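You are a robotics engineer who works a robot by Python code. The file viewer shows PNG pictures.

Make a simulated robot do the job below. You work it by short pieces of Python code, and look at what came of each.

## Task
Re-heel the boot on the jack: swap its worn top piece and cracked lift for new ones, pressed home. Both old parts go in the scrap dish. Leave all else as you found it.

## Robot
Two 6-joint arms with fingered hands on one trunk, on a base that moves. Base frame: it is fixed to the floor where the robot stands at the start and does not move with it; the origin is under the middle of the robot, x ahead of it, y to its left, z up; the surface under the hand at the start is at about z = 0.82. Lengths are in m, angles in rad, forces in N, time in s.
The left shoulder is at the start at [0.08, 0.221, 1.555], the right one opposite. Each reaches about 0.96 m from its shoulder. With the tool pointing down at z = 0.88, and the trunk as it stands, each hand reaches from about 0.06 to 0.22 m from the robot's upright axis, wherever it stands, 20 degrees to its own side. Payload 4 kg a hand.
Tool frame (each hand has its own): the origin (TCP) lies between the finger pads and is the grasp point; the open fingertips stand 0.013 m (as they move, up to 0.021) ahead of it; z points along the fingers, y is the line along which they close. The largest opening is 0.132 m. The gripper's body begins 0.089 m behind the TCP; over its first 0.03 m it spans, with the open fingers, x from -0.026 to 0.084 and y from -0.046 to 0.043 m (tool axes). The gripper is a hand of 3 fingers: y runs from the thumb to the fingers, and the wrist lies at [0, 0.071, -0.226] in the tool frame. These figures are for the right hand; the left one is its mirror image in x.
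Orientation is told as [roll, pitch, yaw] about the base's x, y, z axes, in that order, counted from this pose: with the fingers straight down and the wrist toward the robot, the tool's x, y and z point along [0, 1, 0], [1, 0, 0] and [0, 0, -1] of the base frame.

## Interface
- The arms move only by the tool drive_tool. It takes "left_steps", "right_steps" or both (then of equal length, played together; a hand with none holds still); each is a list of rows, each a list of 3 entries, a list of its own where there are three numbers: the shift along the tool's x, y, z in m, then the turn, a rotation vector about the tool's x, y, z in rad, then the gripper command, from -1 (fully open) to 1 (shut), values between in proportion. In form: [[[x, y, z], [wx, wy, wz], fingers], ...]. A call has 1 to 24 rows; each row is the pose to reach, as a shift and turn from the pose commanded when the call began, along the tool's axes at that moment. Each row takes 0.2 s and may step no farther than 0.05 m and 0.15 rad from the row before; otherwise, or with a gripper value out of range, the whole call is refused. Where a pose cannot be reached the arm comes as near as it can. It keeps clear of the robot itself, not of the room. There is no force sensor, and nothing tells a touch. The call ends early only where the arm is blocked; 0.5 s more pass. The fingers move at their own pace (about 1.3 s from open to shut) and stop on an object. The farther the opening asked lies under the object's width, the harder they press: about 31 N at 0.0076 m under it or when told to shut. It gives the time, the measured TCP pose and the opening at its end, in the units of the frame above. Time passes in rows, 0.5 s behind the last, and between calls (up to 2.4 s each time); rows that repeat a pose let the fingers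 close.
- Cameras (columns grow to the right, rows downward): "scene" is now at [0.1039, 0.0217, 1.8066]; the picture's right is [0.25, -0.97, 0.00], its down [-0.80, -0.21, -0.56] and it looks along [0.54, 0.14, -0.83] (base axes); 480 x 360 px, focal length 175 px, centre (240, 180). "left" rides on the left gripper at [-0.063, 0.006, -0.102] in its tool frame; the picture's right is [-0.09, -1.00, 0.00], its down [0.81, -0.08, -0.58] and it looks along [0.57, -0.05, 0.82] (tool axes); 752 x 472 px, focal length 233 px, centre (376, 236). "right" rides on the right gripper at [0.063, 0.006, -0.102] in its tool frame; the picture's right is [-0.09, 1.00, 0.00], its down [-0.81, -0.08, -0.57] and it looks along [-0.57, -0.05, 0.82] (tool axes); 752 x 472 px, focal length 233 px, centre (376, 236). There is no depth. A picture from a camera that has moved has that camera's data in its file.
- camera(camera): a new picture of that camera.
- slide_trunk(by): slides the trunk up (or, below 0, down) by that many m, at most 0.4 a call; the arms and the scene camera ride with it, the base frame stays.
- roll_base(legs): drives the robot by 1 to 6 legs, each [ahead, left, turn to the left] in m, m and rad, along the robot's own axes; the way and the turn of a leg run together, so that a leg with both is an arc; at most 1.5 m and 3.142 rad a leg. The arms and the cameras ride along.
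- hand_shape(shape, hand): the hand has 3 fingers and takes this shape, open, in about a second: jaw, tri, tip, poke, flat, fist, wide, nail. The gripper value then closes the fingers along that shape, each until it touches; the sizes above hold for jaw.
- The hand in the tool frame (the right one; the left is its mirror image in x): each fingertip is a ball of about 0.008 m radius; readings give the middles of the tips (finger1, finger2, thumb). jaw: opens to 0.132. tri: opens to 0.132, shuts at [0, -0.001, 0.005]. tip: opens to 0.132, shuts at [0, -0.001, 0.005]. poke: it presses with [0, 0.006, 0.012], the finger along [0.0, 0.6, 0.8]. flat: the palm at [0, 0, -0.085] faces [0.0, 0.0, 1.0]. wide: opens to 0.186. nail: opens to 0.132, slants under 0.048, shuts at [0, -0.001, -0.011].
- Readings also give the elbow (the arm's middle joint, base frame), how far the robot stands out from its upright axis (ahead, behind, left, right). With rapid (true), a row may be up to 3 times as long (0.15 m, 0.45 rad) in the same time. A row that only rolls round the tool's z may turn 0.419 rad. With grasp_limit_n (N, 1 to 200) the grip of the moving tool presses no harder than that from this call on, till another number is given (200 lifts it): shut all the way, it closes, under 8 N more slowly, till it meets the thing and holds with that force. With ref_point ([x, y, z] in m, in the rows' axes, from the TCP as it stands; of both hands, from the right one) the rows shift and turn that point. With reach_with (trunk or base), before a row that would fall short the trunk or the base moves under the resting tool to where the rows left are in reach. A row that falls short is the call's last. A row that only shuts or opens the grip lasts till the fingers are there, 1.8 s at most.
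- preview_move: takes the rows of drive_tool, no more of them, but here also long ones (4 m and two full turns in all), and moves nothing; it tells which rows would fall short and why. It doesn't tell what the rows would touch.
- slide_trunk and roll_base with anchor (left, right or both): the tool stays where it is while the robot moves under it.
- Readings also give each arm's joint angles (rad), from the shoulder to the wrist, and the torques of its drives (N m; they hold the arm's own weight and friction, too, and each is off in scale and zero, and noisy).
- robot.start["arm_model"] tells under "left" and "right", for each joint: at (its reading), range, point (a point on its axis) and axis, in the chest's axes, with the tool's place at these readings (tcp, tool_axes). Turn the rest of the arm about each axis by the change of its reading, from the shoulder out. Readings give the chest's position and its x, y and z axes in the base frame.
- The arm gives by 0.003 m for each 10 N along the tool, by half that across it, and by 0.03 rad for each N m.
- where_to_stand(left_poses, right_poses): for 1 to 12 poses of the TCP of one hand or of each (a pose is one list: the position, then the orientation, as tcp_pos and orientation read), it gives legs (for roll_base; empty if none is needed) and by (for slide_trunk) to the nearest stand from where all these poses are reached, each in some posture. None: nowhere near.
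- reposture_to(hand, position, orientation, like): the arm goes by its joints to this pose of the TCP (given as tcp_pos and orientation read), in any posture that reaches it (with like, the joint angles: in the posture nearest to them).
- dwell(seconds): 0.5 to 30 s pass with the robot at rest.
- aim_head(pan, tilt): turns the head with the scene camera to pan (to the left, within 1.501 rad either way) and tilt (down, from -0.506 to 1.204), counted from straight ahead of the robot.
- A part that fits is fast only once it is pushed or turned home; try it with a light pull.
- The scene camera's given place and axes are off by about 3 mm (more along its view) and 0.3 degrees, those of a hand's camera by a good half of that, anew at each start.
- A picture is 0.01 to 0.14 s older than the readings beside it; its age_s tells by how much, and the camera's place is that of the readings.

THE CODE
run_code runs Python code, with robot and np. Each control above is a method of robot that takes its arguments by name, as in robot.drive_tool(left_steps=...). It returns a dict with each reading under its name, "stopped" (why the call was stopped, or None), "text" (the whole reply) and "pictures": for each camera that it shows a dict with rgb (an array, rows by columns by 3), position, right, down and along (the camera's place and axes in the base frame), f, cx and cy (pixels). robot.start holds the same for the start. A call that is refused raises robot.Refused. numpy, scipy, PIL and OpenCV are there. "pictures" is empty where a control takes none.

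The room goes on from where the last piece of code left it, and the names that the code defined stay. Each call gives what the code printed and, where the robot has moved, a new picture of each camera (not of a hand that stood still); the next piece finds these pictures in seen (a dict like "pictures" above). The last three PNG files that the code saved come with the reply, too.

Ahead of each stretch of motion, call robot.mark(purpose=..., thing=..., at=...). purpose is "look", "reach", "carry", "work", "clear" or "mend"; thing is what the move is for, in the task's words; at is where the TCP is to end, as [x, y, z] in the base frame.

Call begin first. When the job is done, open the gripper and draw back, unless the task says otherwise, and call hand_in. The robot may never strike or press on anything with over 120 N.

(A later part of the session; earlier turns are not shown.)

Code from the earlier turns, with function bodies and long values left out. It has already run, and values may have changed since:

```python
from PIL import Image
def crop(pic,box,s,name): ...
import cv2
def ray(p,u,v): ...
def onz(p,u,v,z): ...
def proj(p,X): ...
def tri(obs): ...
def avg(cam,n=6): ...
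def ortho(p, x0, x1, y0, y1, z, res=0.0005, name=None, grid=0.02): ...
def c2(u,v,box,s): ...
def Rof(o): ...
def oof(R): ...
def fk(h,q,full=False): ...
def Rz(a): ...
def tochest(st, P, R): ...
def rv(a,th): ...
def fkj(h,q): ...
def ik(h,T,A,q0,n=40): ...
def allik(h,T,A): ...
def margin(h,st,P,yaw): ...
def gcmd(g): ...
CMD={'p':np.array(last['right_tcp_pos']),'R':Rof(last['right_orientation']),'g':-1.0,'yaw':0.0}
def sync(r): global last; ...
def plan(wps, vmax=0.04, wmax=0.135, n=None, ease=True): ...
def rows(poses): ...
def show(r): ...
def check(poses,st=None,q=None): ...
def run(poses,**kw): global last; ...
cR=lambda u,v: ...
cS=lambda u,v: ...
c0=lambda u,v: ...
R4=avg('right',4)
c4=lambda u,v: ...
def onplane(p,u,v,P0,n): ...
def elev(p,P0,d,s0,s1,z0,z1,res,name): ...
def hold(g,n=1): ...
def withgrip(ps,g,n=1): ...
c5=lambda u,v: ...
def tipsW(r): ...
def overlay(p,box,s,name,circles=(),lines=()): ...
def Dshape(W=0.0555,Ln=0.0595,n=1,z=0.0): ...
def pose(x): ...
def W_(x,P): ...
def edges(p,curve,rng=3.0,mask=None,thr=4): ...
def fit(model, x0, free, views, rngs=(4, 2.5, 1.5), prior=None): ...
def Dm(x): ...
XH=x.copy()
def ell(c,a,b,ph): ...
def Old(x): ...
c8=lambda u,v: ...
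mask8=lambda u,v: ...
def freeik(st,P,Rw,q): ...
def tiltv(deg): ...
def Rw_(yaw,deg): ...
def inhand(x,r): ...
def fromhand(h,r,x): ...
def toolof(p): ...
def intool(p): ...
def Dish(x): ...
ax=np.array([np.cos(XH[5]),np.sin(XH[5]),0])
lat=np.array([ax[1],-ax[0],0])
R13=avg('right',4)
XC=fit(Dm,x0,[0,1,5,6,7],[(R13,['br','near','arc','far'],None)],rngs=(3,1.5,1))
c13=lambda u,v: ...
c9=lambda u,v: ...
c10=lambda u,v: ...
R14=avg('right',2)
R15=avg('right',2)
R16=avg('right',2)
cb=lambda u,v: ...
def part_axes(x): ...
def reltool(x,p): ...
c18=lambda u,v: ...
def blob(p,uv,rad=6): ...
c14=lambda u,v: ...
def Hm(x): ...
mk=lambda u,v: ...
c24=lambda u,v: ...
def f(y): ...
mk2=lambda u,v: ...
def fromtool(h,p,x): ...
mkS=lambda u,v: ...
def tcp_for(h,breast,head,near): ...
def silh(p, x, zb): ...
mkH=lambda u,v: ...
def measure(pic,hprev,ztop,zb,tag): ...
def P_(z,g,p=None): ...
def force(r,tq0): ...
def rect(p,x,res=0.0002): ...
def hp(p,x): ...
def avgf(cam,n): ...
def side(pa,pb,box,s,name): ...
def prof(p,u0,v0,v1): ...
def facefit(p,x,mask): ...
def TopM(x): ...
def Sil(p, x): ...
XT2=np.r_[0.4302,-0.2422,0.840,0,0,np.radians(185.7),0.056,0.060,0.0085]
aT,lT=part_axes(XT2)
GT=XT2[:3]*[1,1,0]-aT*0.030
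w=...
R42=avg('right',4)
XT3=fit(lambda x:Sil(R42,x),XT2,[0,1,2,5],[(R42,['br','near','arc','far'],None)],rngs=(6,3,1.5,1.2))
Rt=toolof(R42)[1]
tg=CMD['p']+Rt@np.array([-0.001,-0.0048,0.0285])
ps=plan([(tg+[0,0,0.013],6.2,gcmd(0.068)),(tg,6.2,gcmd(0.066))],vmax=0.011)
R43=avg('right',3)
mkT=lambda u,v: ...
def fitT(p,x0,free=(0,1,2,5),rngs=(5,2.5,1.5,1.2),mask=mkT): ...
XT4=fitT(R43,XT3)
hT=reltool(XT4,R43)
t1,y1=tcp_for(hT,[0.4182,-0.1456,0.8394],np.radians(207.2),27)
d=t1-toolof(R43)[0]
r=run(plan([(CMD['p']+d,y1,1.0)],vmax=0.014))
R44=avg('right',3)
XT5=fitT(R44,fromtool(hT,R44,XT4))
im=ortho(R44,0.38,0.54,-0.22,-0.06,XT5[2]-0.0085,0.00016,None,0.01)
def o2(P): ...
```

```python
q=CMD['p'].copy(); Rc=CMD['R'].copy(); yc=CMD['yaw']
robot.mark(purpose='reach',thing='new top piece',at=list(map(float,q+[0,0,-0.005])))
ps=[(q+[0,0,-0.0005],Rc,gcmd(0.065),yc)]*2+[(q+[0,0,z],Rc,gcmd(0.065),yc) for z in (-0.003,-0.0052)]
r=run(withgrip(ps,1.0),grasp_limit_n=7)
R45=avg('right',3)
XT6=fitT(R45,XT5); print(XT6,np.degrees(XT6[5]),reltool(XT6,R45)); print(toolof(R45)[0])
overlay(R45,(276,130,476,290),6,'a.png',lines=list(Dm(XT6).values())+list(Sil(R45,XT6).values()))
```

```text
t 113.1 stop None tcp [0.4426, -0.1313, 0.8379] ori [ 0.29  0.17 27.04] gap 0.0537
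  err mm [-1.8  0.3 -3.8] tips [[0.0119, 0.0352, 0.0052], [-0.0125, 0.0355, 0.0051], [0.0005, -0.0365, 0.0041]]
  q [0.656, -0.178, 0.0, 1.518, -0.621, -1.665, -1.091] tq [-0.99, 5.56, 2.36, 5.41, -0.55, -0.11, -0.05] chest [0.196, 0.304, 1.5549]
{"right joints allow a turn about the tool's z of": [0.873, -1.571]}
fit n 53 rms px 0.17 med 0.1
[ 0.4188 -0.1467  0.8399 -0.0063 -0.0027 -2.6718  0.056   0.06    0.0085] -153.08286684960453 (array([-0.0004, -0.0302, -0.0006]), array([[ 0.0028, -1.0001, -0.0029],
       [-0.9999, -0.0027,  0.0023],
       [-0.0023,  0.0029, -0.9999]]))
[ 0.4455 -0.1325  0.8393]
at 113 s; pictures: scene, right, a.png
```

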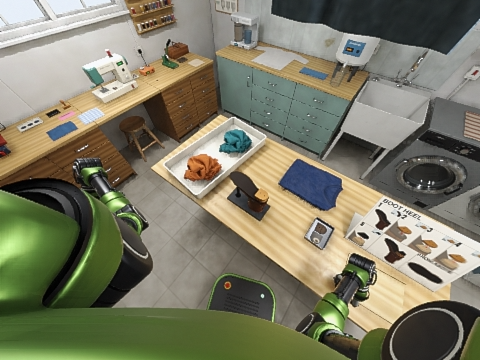

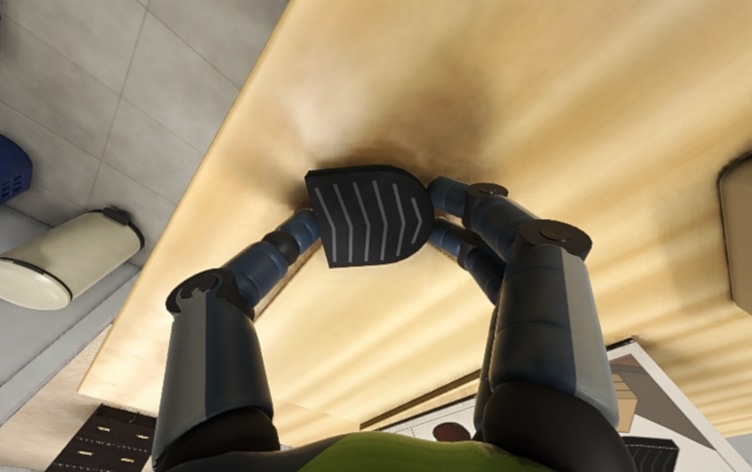

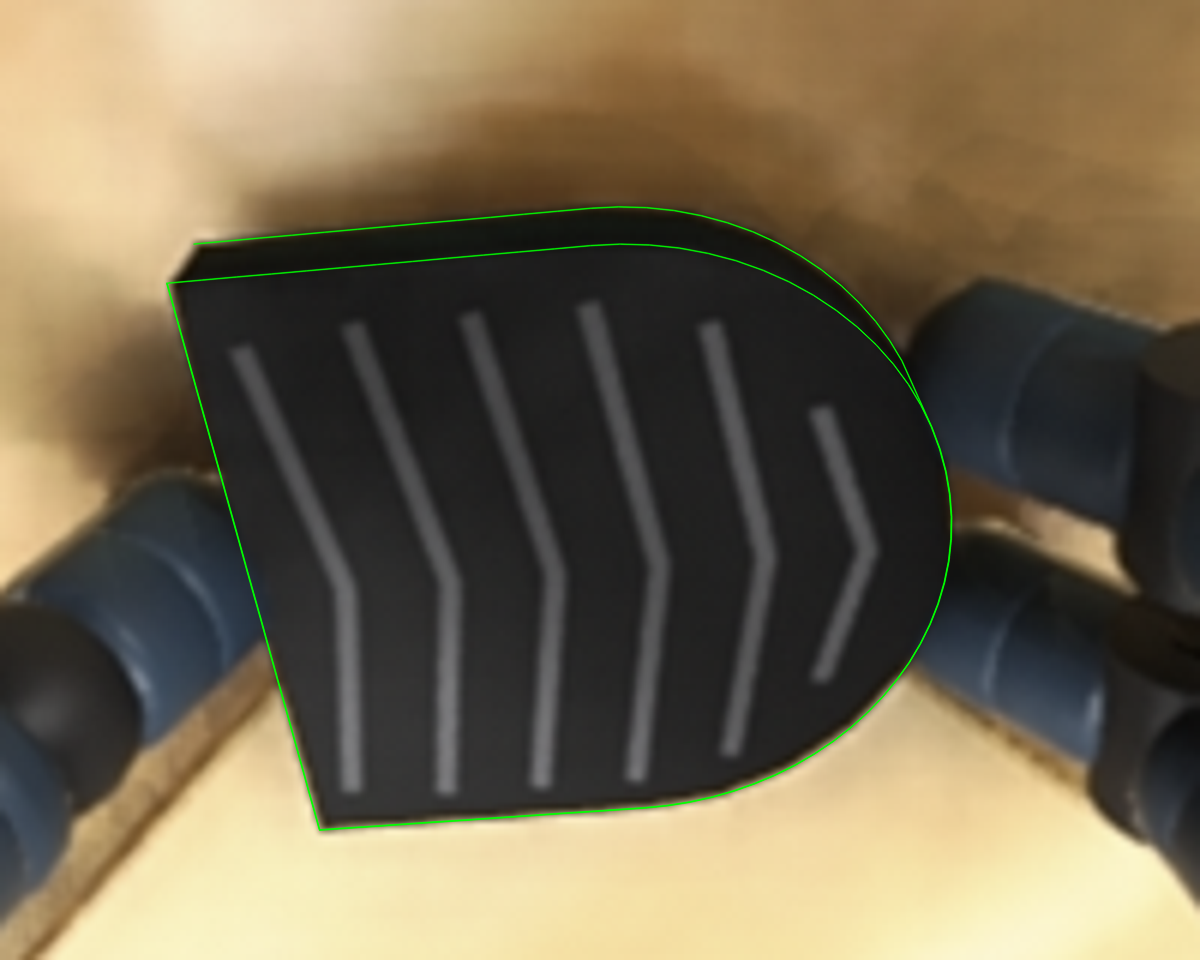

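```python
hT=reltool(XT6,R45)
tgT,ywT=tcp_for(hT,[0.7611,0.3496,1.046],np.radians(67.7),-112); print(tgT,ywT)
sv=dict(CMD)
wA=[(CMD['p']+[0.004,0.004,0.03],23,1.0,(-0.03,-0.03)),((0.56,0.0,0.885),-12,1.0,(-0.08,-0.33)),((0.65,0.12,0.905),-58,1.0,(0.0,-0.2))]
psA=plan(wA,vmax=0.03,wmax=0.135); cA=check(psA); print(len(psA)); print(cA.round(2))
print(robot.preview_move(right_steps=rows(psA[:24]))['text'])
CMD.update(p=psA[-1][0],R=psA[-1][1],yaw=psA[-1][3])
wB=[((0.695,0.19,1.01),-90,1.0,(0,-0.05)),(tgT+[-0.02,-0.055,0.014],ywT+4,1.0),(tgT,ywT,1.0)]
psB=plan(wB,vmax=0.03,wmax=0.135); print(len(psB)); print(np.c_[check(psB,q=np.r_[cA[-1][:2],0,cA[-1][2:6]]),[p[0] for p in psB]].round(3))
CMD.update(sv)
```

```text
[0.7501 0.3215 1.0454] -112.14024907742635
15
[[ 0.66 -0.19  1.58 -0.63 -1.7  -1.09  0.  ]
 [ 0.64 -0.22  1.66 -0.6  -1.76 -1.04  0.  ]
 [ 0.61 -0.23  1.69 -0.54 -1.8  -0.92  0.  ]
 [ 0.56 -0.25  1.72 -0.45 -1.83 -0.77  0.  ]
 [ 0.48 -0.26  1.74 -0.35 -1.85 -0.59  0.  ]
 [ 0.4  -0.26  1.75 -0.23 -1.85 -0.4   0.  ]
 [ 0.33 -0.25  1.75 -0.12 -1.86 -0.21  0.  ]
 [ 0.26 -0.23  1.74 -0.02 -1.87 -0.04  0.  ]
 [ 0.22 -0.2   1.72  0.08 -1.88  0.12  0.  ]
 [ 0.18 -0.17  1.7   0.18 -1.87  0.28  0.  ]
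 [ 0.14 -0.14  1.68  0.28 -1.86  0.44  0.  ]
 [ 0.11 -0.11  1.65  0.37 -1.84  0.59  0.  ]
 [ 0.09 -0.08  1.62  0.46 -1.81  0.75  0.  ]
 [ 0.07 -0.04  1.59  0.54 -1.78  0.89  0.  ]
 [ 0.06 -0.03  1.57  0.57 -1.77  0.94  0.  ]]
every row is in reach
right fingertips at the last pose, as now bent (base frame): [[0.677, 0.097, 0.904], [0.657, 0.085, 0.9], [0.63, 0.151, 0.896]]
12
[[ 0.053 -0.021  1.591  0.593 -1.772  1.007  0.     0.653  0.124  0.914]
 [ 0.032 -0.002  1.634  0.641 -1.773  1.177  0.     0.661  0.135  0.936]
 [ 0.004  0.021  1.673  0.677 -1.758  1.356  0.     0.671  0.148  0.96 ]
 [-0.03   0.046  1.704  0.696 -1.731  1.527  0.     0.68   0.164  0.981]
 [-0.069  0.073  1.727  0.698 -1.695  1.687  0.     0.689  0.18   1.   ]
 [-0.11   0.102  1.743  0.685 -1.655  1.838  0.     0.699  0.198  1.018]
 [-0.158  0.137  1.755  0.655 -1.614  1.995  0.     0.709  0.218  1.036]
 [-0.21   0.176  1.752  0.613 -1.572  2.138  0.     0.719  0.241  1.052]
 [-0.261  0.213  1.725  0.57  -1.523  2.24   0.     0.729  0.264  1.059]
 [-0.31   0.246  1.673  0.533 -1.462  2.304  0.     0.739  0.289  1.057]
 [-0.354  0.279  1.605  0.504 -1.398  2.345  0.     0.747  0.313  1.05 ]
 [-0.37   0.292  1.574  0.496 -1.373  2.353  0.     0.75   0.321  1.045]]
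at 113 s; pictures: scene
```

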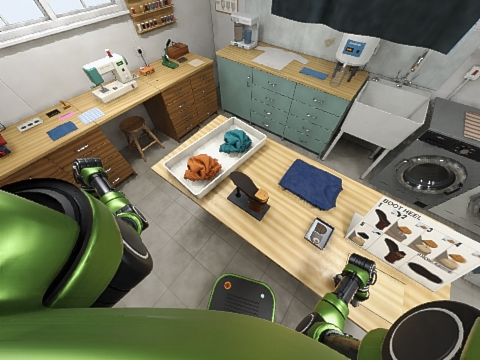

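```python
tgT[2]-=0.004
robot.mark(purpose='carry',thing='new top piece',at=list(map(float,tgT)))
r=run(psA)
R46=avg('right',2)
XT7=fitT(R46,fromtool(hT,R46,XT6),free=(0,1,2,3,4,5),rngs=(2.5,1.5,1.2)); h2=reltool(XT7,R46); print(h2)
if r['right_finger_gap']>0.05 and np.abs(h2[0]-hT[0]).max()<0.0015:
    wB=[((0.695,0.19,1.01),-90,1.0,(0,-0.05)),(tgT+[-0.02,-0.055,0.018],ywT+4,1.0),(tgT,ywT,1.0)]
    r=run(plan(wB,vmax=0.028,wmax=0.135))
    R47=avg('right',4); print(toolof(R47)[0],np.degrees(oof(toolof(R47)[1])))
    crop(R47,(276,120,476,290),6,'a.png')
```

```text
t 117.0 stop None tcp [0.6477, 0.1206, 0.9039] ori [  9.8   -6.07 -58.61] gap 0.0534
  err mm [-2.3  0.6 -1.1] tips [[0.0119, 0.0352, 0.0052], [-0.0125, 0.0355, 0.0051], [0.0005, -0.0365, 0.0041]]
  q [0.054, -0.035, 0.0, 1.58, 0.578, -1.759, 0.942] tq [-0.63, 9.09, 2.54, 5.64, 0.4, 0.11, -0.16] chest [0.1959, 0.3032, 1.5559]
{"right joints allow a turn about the tool's z of": [1.92, -0.698]}
fit n 53 rms px 0.18 med 0.11
(array([-0.001 , -0.0305,  0.0007]), array([[-0.0029, -0.9998,  0.0182],
       [-1.    ,  0.0028, -0.0088],
       [ 0.0088, -0.0183, -0.9998]]))
t 119.9 stop None tcp [0.7476, 0.321, 1.0407] ori [   0.06    0.   -111.96] gap 0.0532
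  err mm [-2.5 -0.5 -0.7] tips [[0.0119, 0.0352, 0.0052], [-0.0125, 0.0355, 0.0051], [0.0005, -0.0365, 0.0041]]
  q [-0.374, 0.278, 0.0, 1.585, 0.499, -1.363, 2.346] tq [-0.69, 15.91, 2.4, 6.22, 0.38, 0.62, -0.13] chest [0.1972, 0.3045, 1.5546]
{"right joints allow a turn about the tool's z of": [0.524, -1.222]}
[0.7493 0.3206 1.0396] [   0.0459    0.0655 -112.0264]
at 120 s; pictures: scene, right, a.png
```

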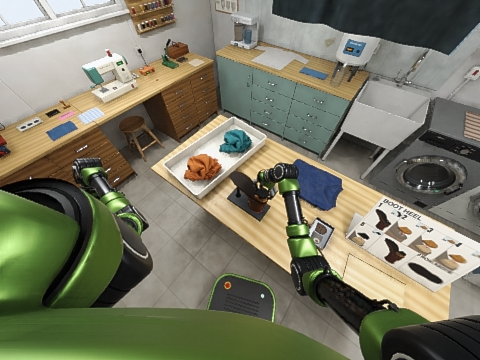

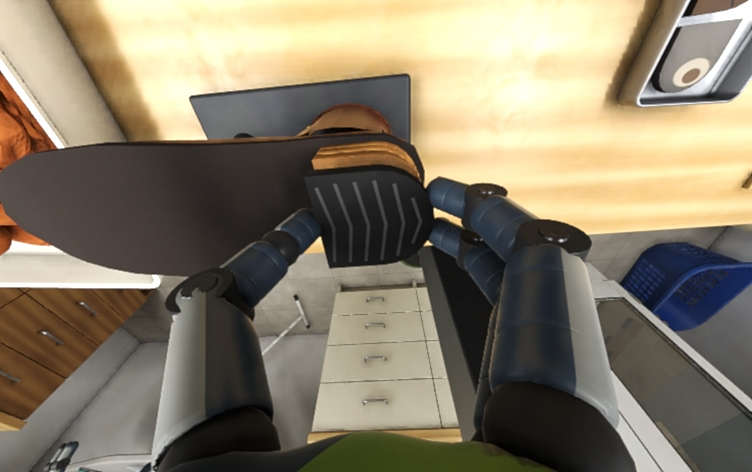

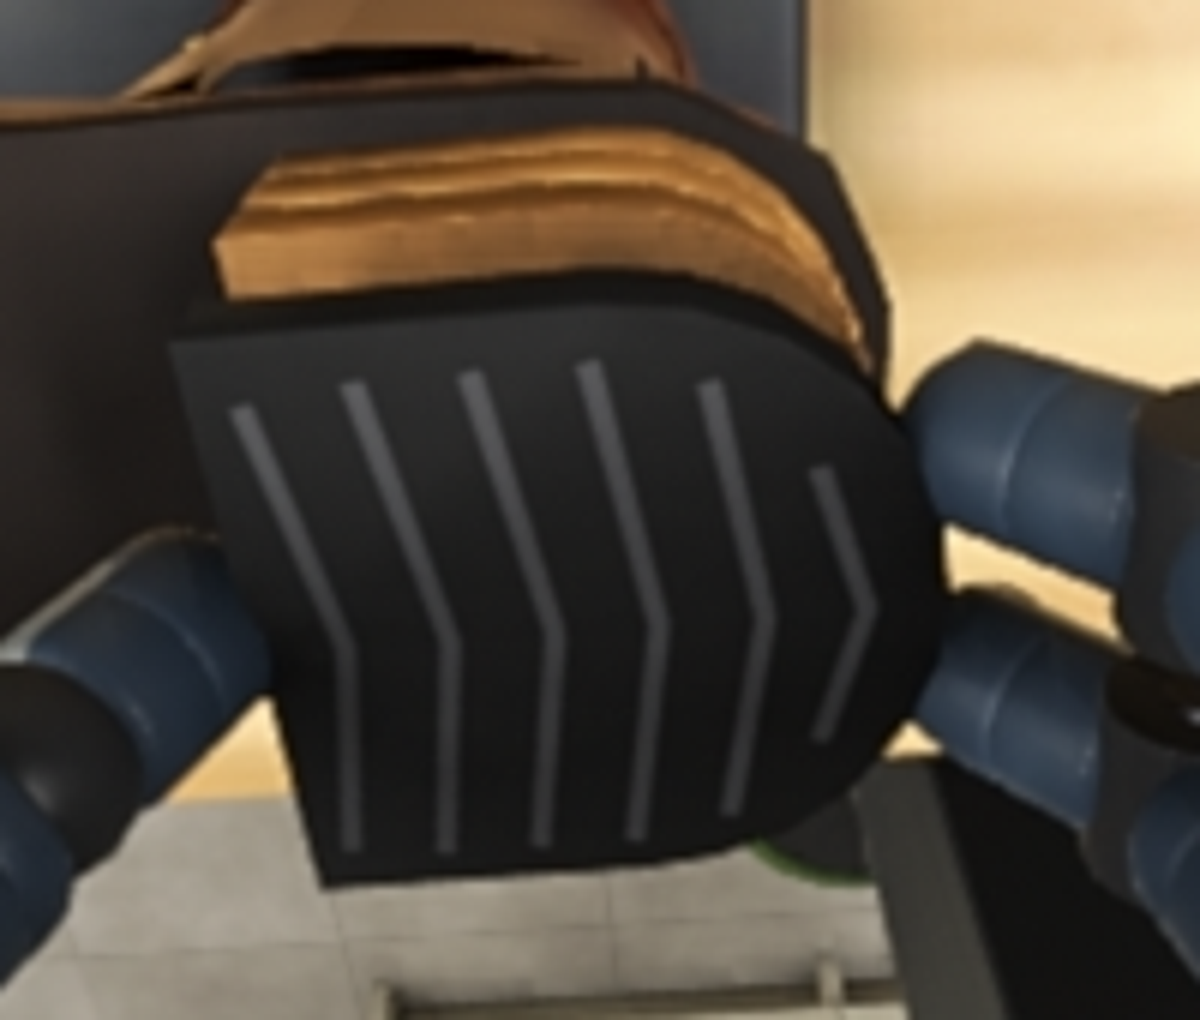

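```python
def stackoff(pic,h,ztop=1.0185,name='a.png'):
    x=fromtool(h,pic,XT6)
    x0=np.r_[x[0],x[1],ztop,0,0,np.radians(67.7),0.056,0.060,ztop-0.9895]
    poly=np.concatenate([proj(pic,W_(x,d)) for z in (0,-0.009) for d in Dshape(0.056,0.06,z=z)]).astype(np.float32); hull=cv2.convexHull(poly)
    mk=lambda u,v: v<185 and cv2.pointPolygonTest(hull,(float(u),float(v)),True)<-2.5
    def M(y):
        d=Sil(pic,y); 
        d['br']=W_(y,np.c_[np.zeros(21),np.linspace(-0.028,-0.015,21),np.zeros(21)])
        d['edge']=W_(y,np.c_[np.zeros(15),np.full(15,-0.028),np.linspace(0,-y[8],15)]); return d
    xs=fit(M,x0,[0,1,5],[(pic,['br','arc','far','edge'],mk)],rngs=(5,2.5,1.5,1.2))
    d=W_(xs,[-0.029,0,0])-W_(x,[-0.029,0,-0.009])
    print('piece top z',x[2].round(4),'yaw',np.degrees([x[5],xs[5]]).round(2),'stack-piece along %.4f lat %.4f'%(d@ax,d@lat))
    overlay(pic,(286,125,456,280),7,name,lines=list(M(xs).values())+list(Sil(pic,x).values()))
    return d
d47=stackoff(R47,hT)
# check the method on the old lift, which sat on the pins in R16
xq=fit(lambda x:{**Sil(R16,x),**{k:v for k,v in Hm(x).items() if k[0]=='h'}},np.r_[XC[:2],1.044,0,0,XC[5],0.056,0.06,0.0095],[0,1,2,5],[(R16,['br','near','arc','far','h1','h2'],mkT)],rngs=(3,1.5,1.2))
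print(reltool(xq,R16)[0]); stackoff(R16,reltool(xq,R16),1.009,'b.png')
```

```text
fit n 43 rms px 0.53 med 0.5
piece top z 1.0401 yaw [67.82 68.67] stack-piece along 0.0010 lat 0.0008
fit n 19 rms px 0.39 med 0.19
[ 0.0016 -0.03   -0.0004]
fit n 48 rms px 0.5 med 0.32
piece top z 1.0436 yaw [67.79 67.19] stack-piece along -0.0007 lat -0.0001
at 120 s; pictures: a.png, b.png
```

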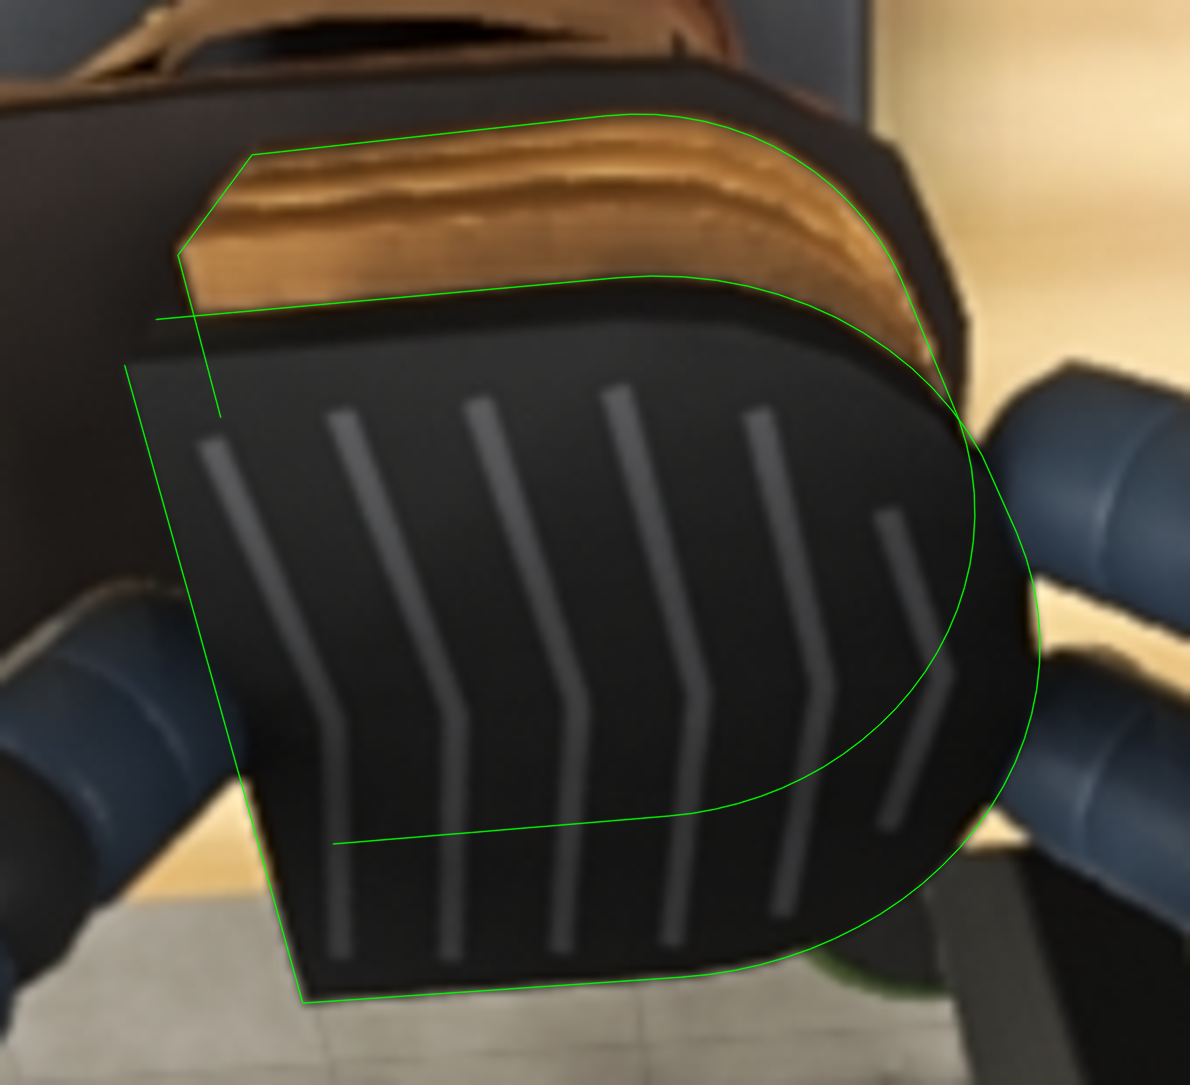

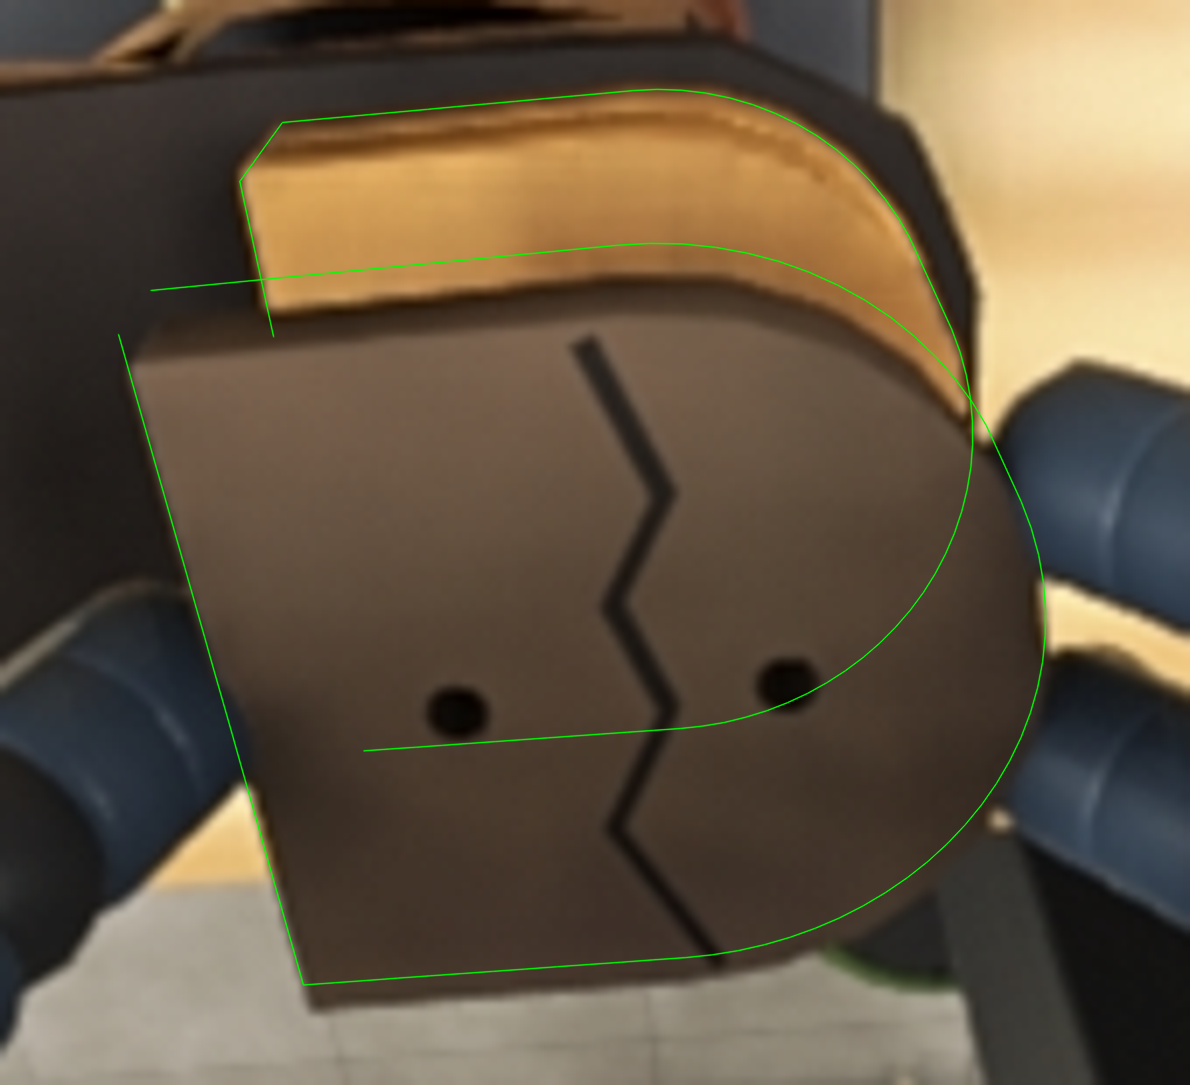

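```python
for nm,pic,zt in (('R14',R14,1.0185),('R15',R15,1.0265),('R16',R16,1.044)):
    x0=fromtool((np.array([-0.0004,-0.030,-0.001]),hT[1]),pic,np.r_[XT6[:8],0.0095])
    xq=fit(lambda x:Sil(pic,x),x0,[0,1,2,5],[(pic,['br','near','arc','far'],mkT)],rngs=(2,1.5,1.2))
    h=reltool(xq,pic); print(nm,h[0]); stackoff(pic,h,1.009,'%s.png'%nm)
```

```text
fit n 52 rms px 0.21 med 0.11
R14 [-0.0008 -0.0294 -0.001 ]
fit n 30 rms px 0.49 med 0.28
piece top z 1.019 yaw [68.1  70.81] stack-piece along 0.0006 lat 0.0009
fit n 51 rms px 0.22 med 0.1
R15 [-0.0005 -0.0295 -0.0009]
fit n 30 rms px 0.46 med 0.31
piece top z 1.0265 yaw [67.94 70.74] stack-piece along 0.0001 lat 0.0010
fit n 52 rms px 0.22 med 0.12
R16 [-0.0007 -0.0297 -0.0012]
fit n 54 rms px 0.48 med 0.31
piece top z 1.0444 yaw [67.87 67.3 ] stack-piece along -0.0005 lat 0.0020
at 120 s; pictures: R14.png, R15.png, R16.png
```

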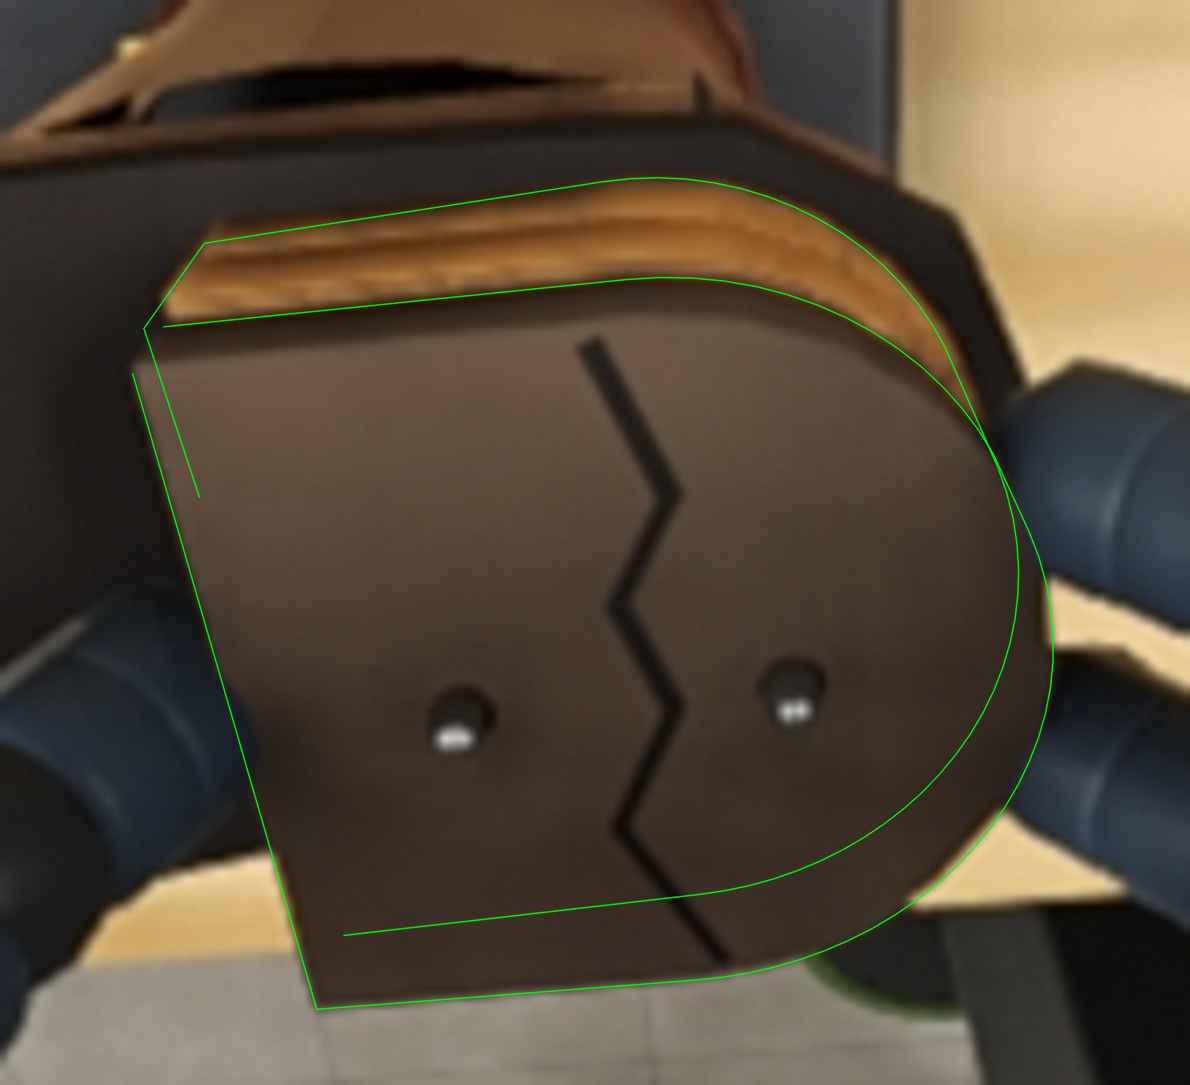

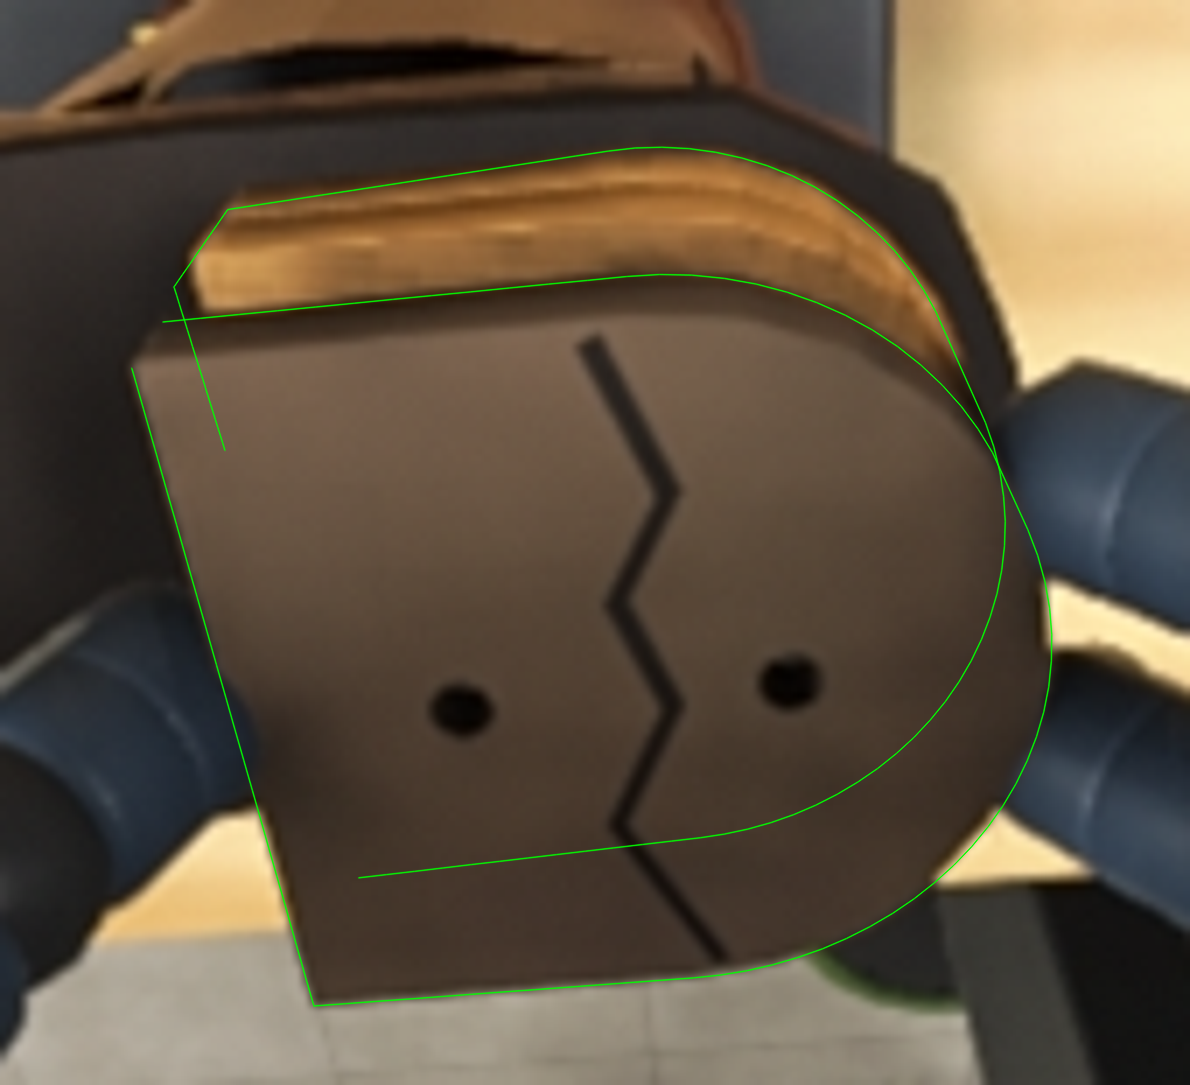

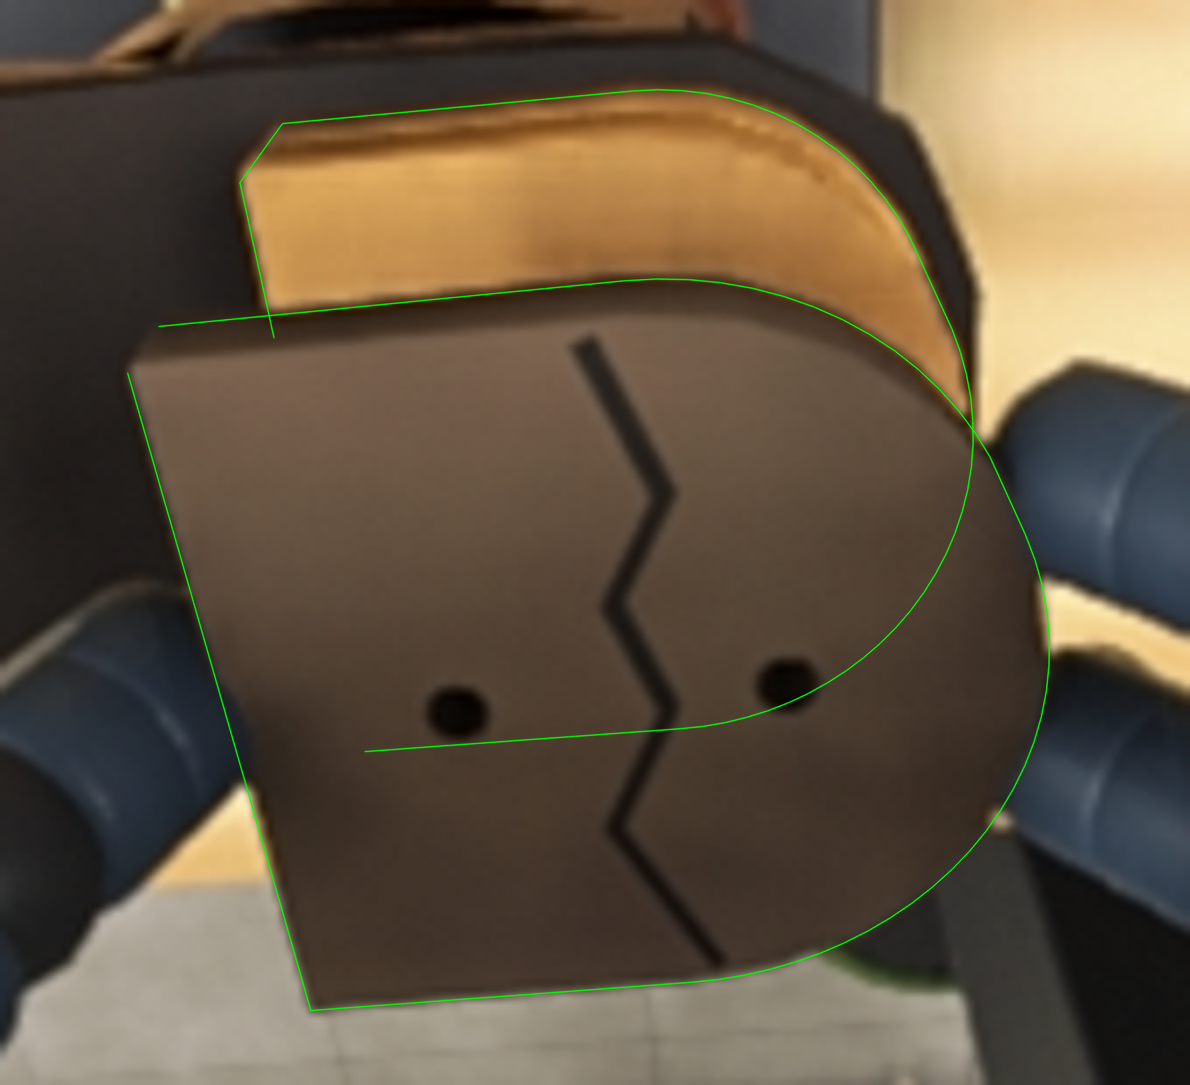

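```python
c7=lambda u,v:(286+u/7,125+v/7)
ZS=0.9895
V=[onz(R16,*c7(*uv),ZS) for uv in ((380,50),(722,38),(908,125),(978,298),(972,400))]
def Sole(y):
    return {'s%d'%i:np.linspace(V[i]+0.12*(V[i+1]-V[i]),V[i]+0.88*(V[i+1]-V[i]),14)+[y[0],y[1],0] for i in range(4)}
def soleoff(pic,h,names=('s1','s2')):
    y=fit(Sole,[0,0],[0,1],[(pic,list(names),lambda u,v:v<178)],rngs=(3.5,2,1.2))
    c=W_(fromtool(h,pic,XT6),[-0.029,0,-0.009]); d=V[2]+[y[0],y[1],0]-c
    return np.array([d@ax,d@lat])*1000
hC={'R14':np.array([-0.0008,-0.0294,-0.001]),'R15':np.array([-0.0005,-0.0295,-0.0009]),'R16':np.array([-0.0007,-0.0297,-0.0012])}
for nm,pic in (('R14',R14),('R15',R15),('R16',R16)): print(nm,soleoff(pic,(hC[nm],hT[1])))
print('R47',soleoff(R47,hT))
for nm,pic,x in (('R13',R13,XC),('R4',R4,XH)):
    print(nm,soleoff(pic,reltool(x,pic)))
overlay(R47,(286,125,456,280),7,'a.png',lines=list(Sole(fit(Sole,[0,0],[0,1],[(R47,['s1','s2'],lambda u,v:v<178)],rngs=(3.5,2,1.2))).values()))
```

```text
fit n 23 rms px 0.1 med 0.09
R14 [-28.6778  24.2807]
fit n 24 rms px 0.13 med 0.09
R15 [-29.0586  24.0912]
fit n 24 rms px 0.09 med 0.1
R16 [-28.8238  25.4261]
fit n 24 rms px 0.16 med 0.1
R47 [-27.6379  23.8311]
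fit n 24 rms px 0.14 med 0.1
R13 [-28.1693  22.6981]
fit n 24 rms px 0.11 med 0.1
R4 [-29.3177  22.7184]
fit n 24 rms px 0.16 med 0.1
at 120 s; pictures: a.png
```

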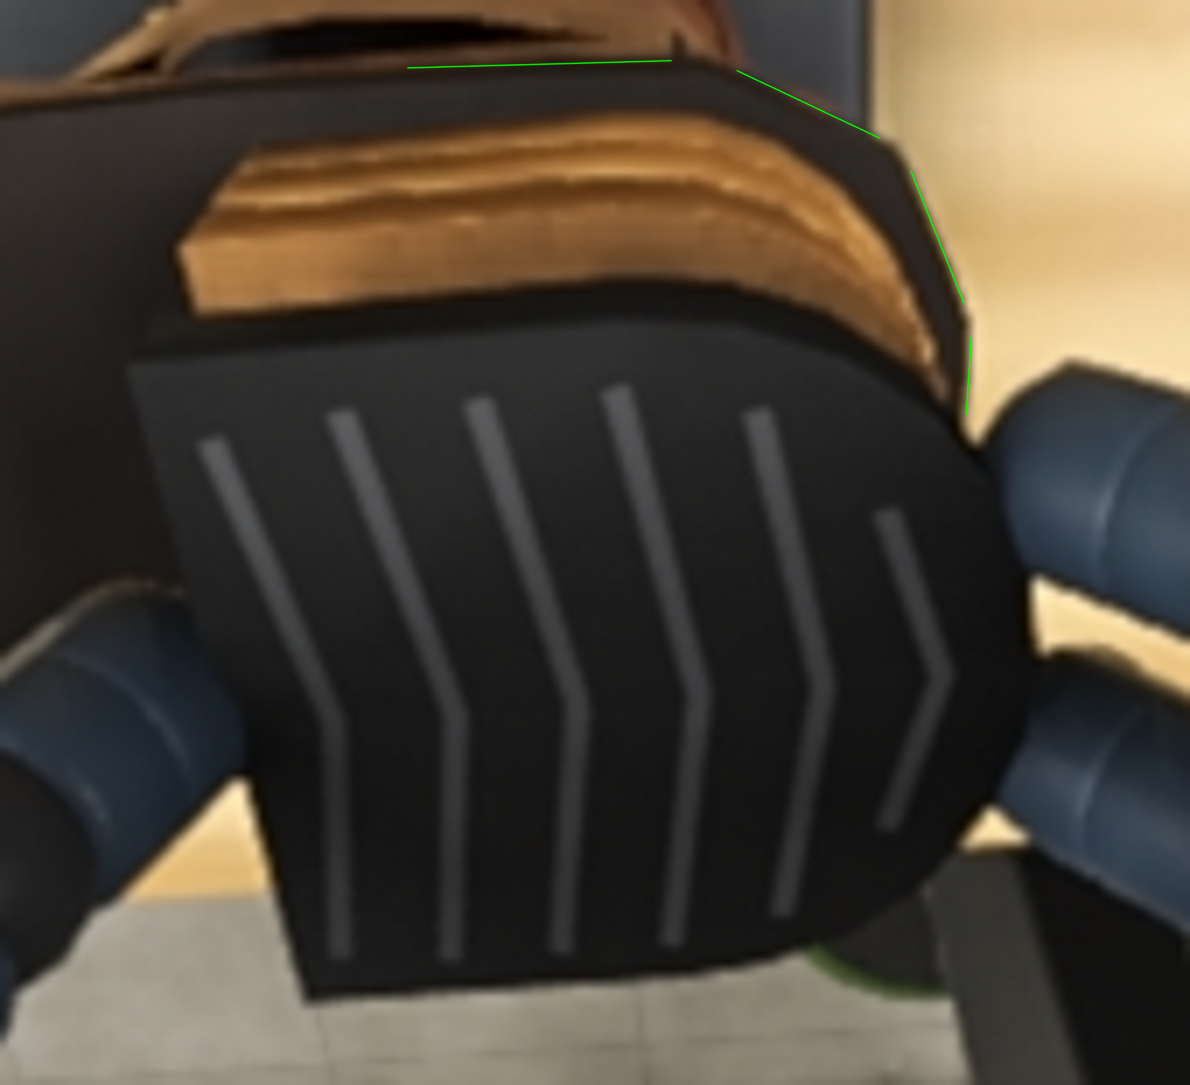

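```python
REF=np.array([-28.8,23.7])
d=ax*0.0009+lat*0.0001
r=run([(CMD['p']+d*k+[0,0,z],CMD['R'].copy(),1.0,CMD['yaw']) for k,z in ((1,-0.003),(1,-0.0055))])
R48=avg('right',4); print(toolof(R48)[0]); print('needed',soleoff(R48,hT)-REF); stackoff(R48,hT)
```

```text
t 120.9 stop None tcp [0.7488, 0.3217, 1.036] ori [   0.06    0.06 -111.84] gap 0.0532
  err mm [-1.7 -0.5  0.1] tips [[0.0119, 0.0352, 0.0052], [-0.0125, 0.0355, 0.0051], [0.0005, -0.0365, 0.0041]]
  q [-0.375, 0.278, 0.0, 1.569, 0.501, -1.347, 2.339] tq [-0.25, 15.66, 2.46, 6.64, 0.42, 0.51, -0.13] chest [0.1972, 0.3044, 1.5546]
{"right joints allow a turn about the tool's z of": [0.524, -1.222]}
[0.7502 0.3228 1.0353]
fit n 24 rms px 0.12 med 0.09
needed [-0.4965 -0.1827]
fit n 36 rms px 0.54 med 0.4
piece top z 1.036 yaw [67.84 70.64] stack-piece along -0.0000 lat 0.0008
at 121 s; pictures: scene, right, a.png
```

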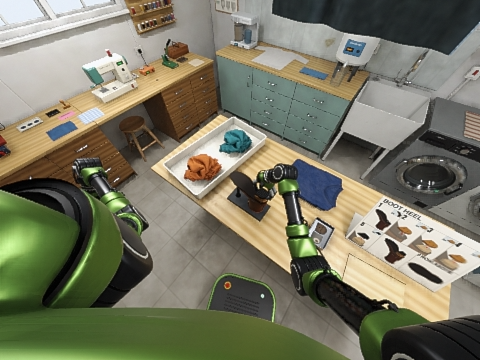

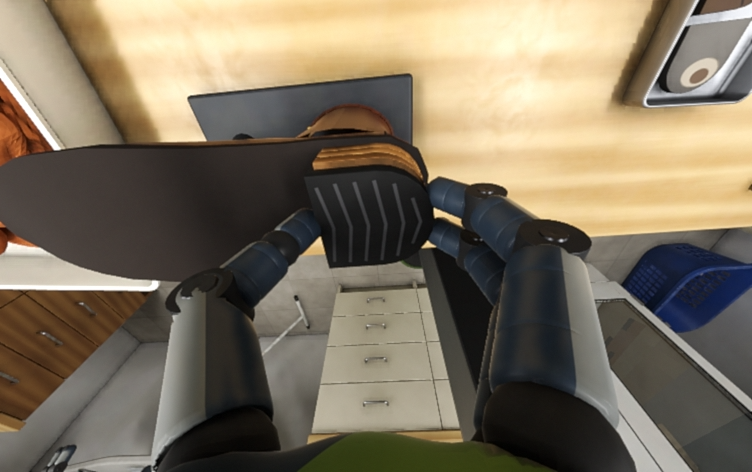

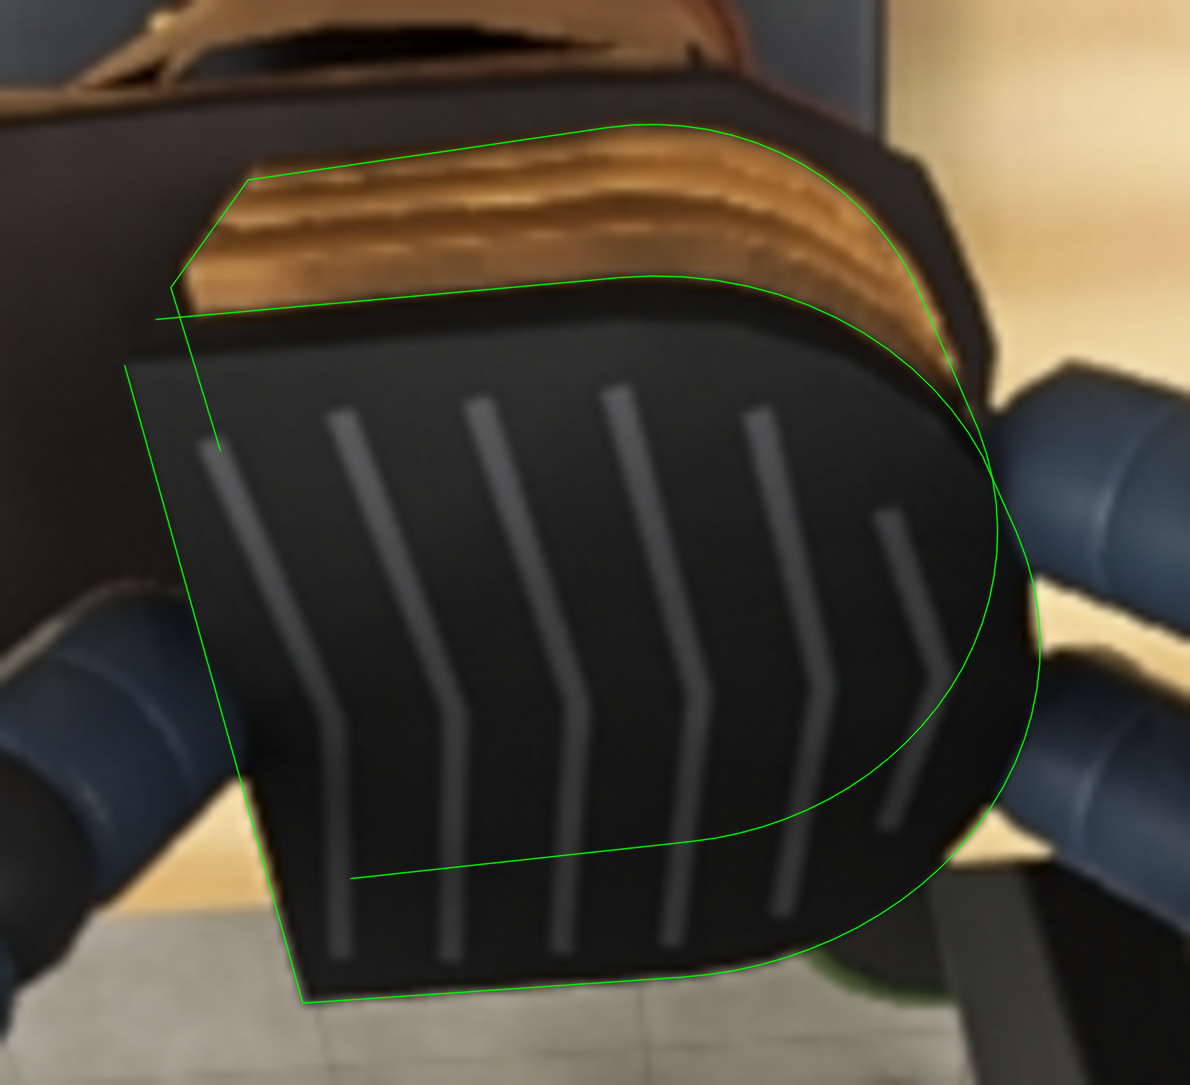

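```python
tq0=np.array(r['right_joint torques'])
d=-ax*0.0003
robot.mark(purpose='work',thing='new top piece',at=list(map(float,CMD['p']+[0,0,-0.009])))
r=run([(CMD['p']+d+[0,0,z],CMD['R'].copy(),1.0,CMD['yaw']) for z in (-0.002,-0.0045,-0.007,-0.009)]); print(force(r,tq0))
R49=avg('right',4); print(toolof(R49)[0]); print('needed',soleoff(R49,hT)-REF)
side(R48,R49,(286,125,456,280),4,'a.png')
crop(R49,(296,135,446,200),9,'b.png')
```

```text
t 121.9 stop None tcp [0.748, 0.321, 1.0259] ori [   0.06    0.06 -111.84] gap 0.0534
  err mm [-2.4 -1.  -1. ] tips [[0.0119, 0.0352, 0.0052], [-0.0125, 0.0355, 0.0051], [0.0004, -0.0349, 0.0039]]
  q [-0.375, 0.274, 0.0, 1.546, 0.504, -1.328, 2.327] tq [-1.25, 15.25, 2.73, 5.84, 0.35, 0.68, -0.01] chest [0.1971, 0.3043, 1.5546]
{"right joints allow a turn about the tool's z of": [0.524, -1.222]}
(array([-1. , -2.4,  2.7]), array([0.8, 2. ]))
[0.7499 0.3213 1.0254]
fit n 24 rms px 0.14 med 0.09
needed [-0.1437 -0.0832]
at 122 s; pictures: scene, right, a.png, b.png
```

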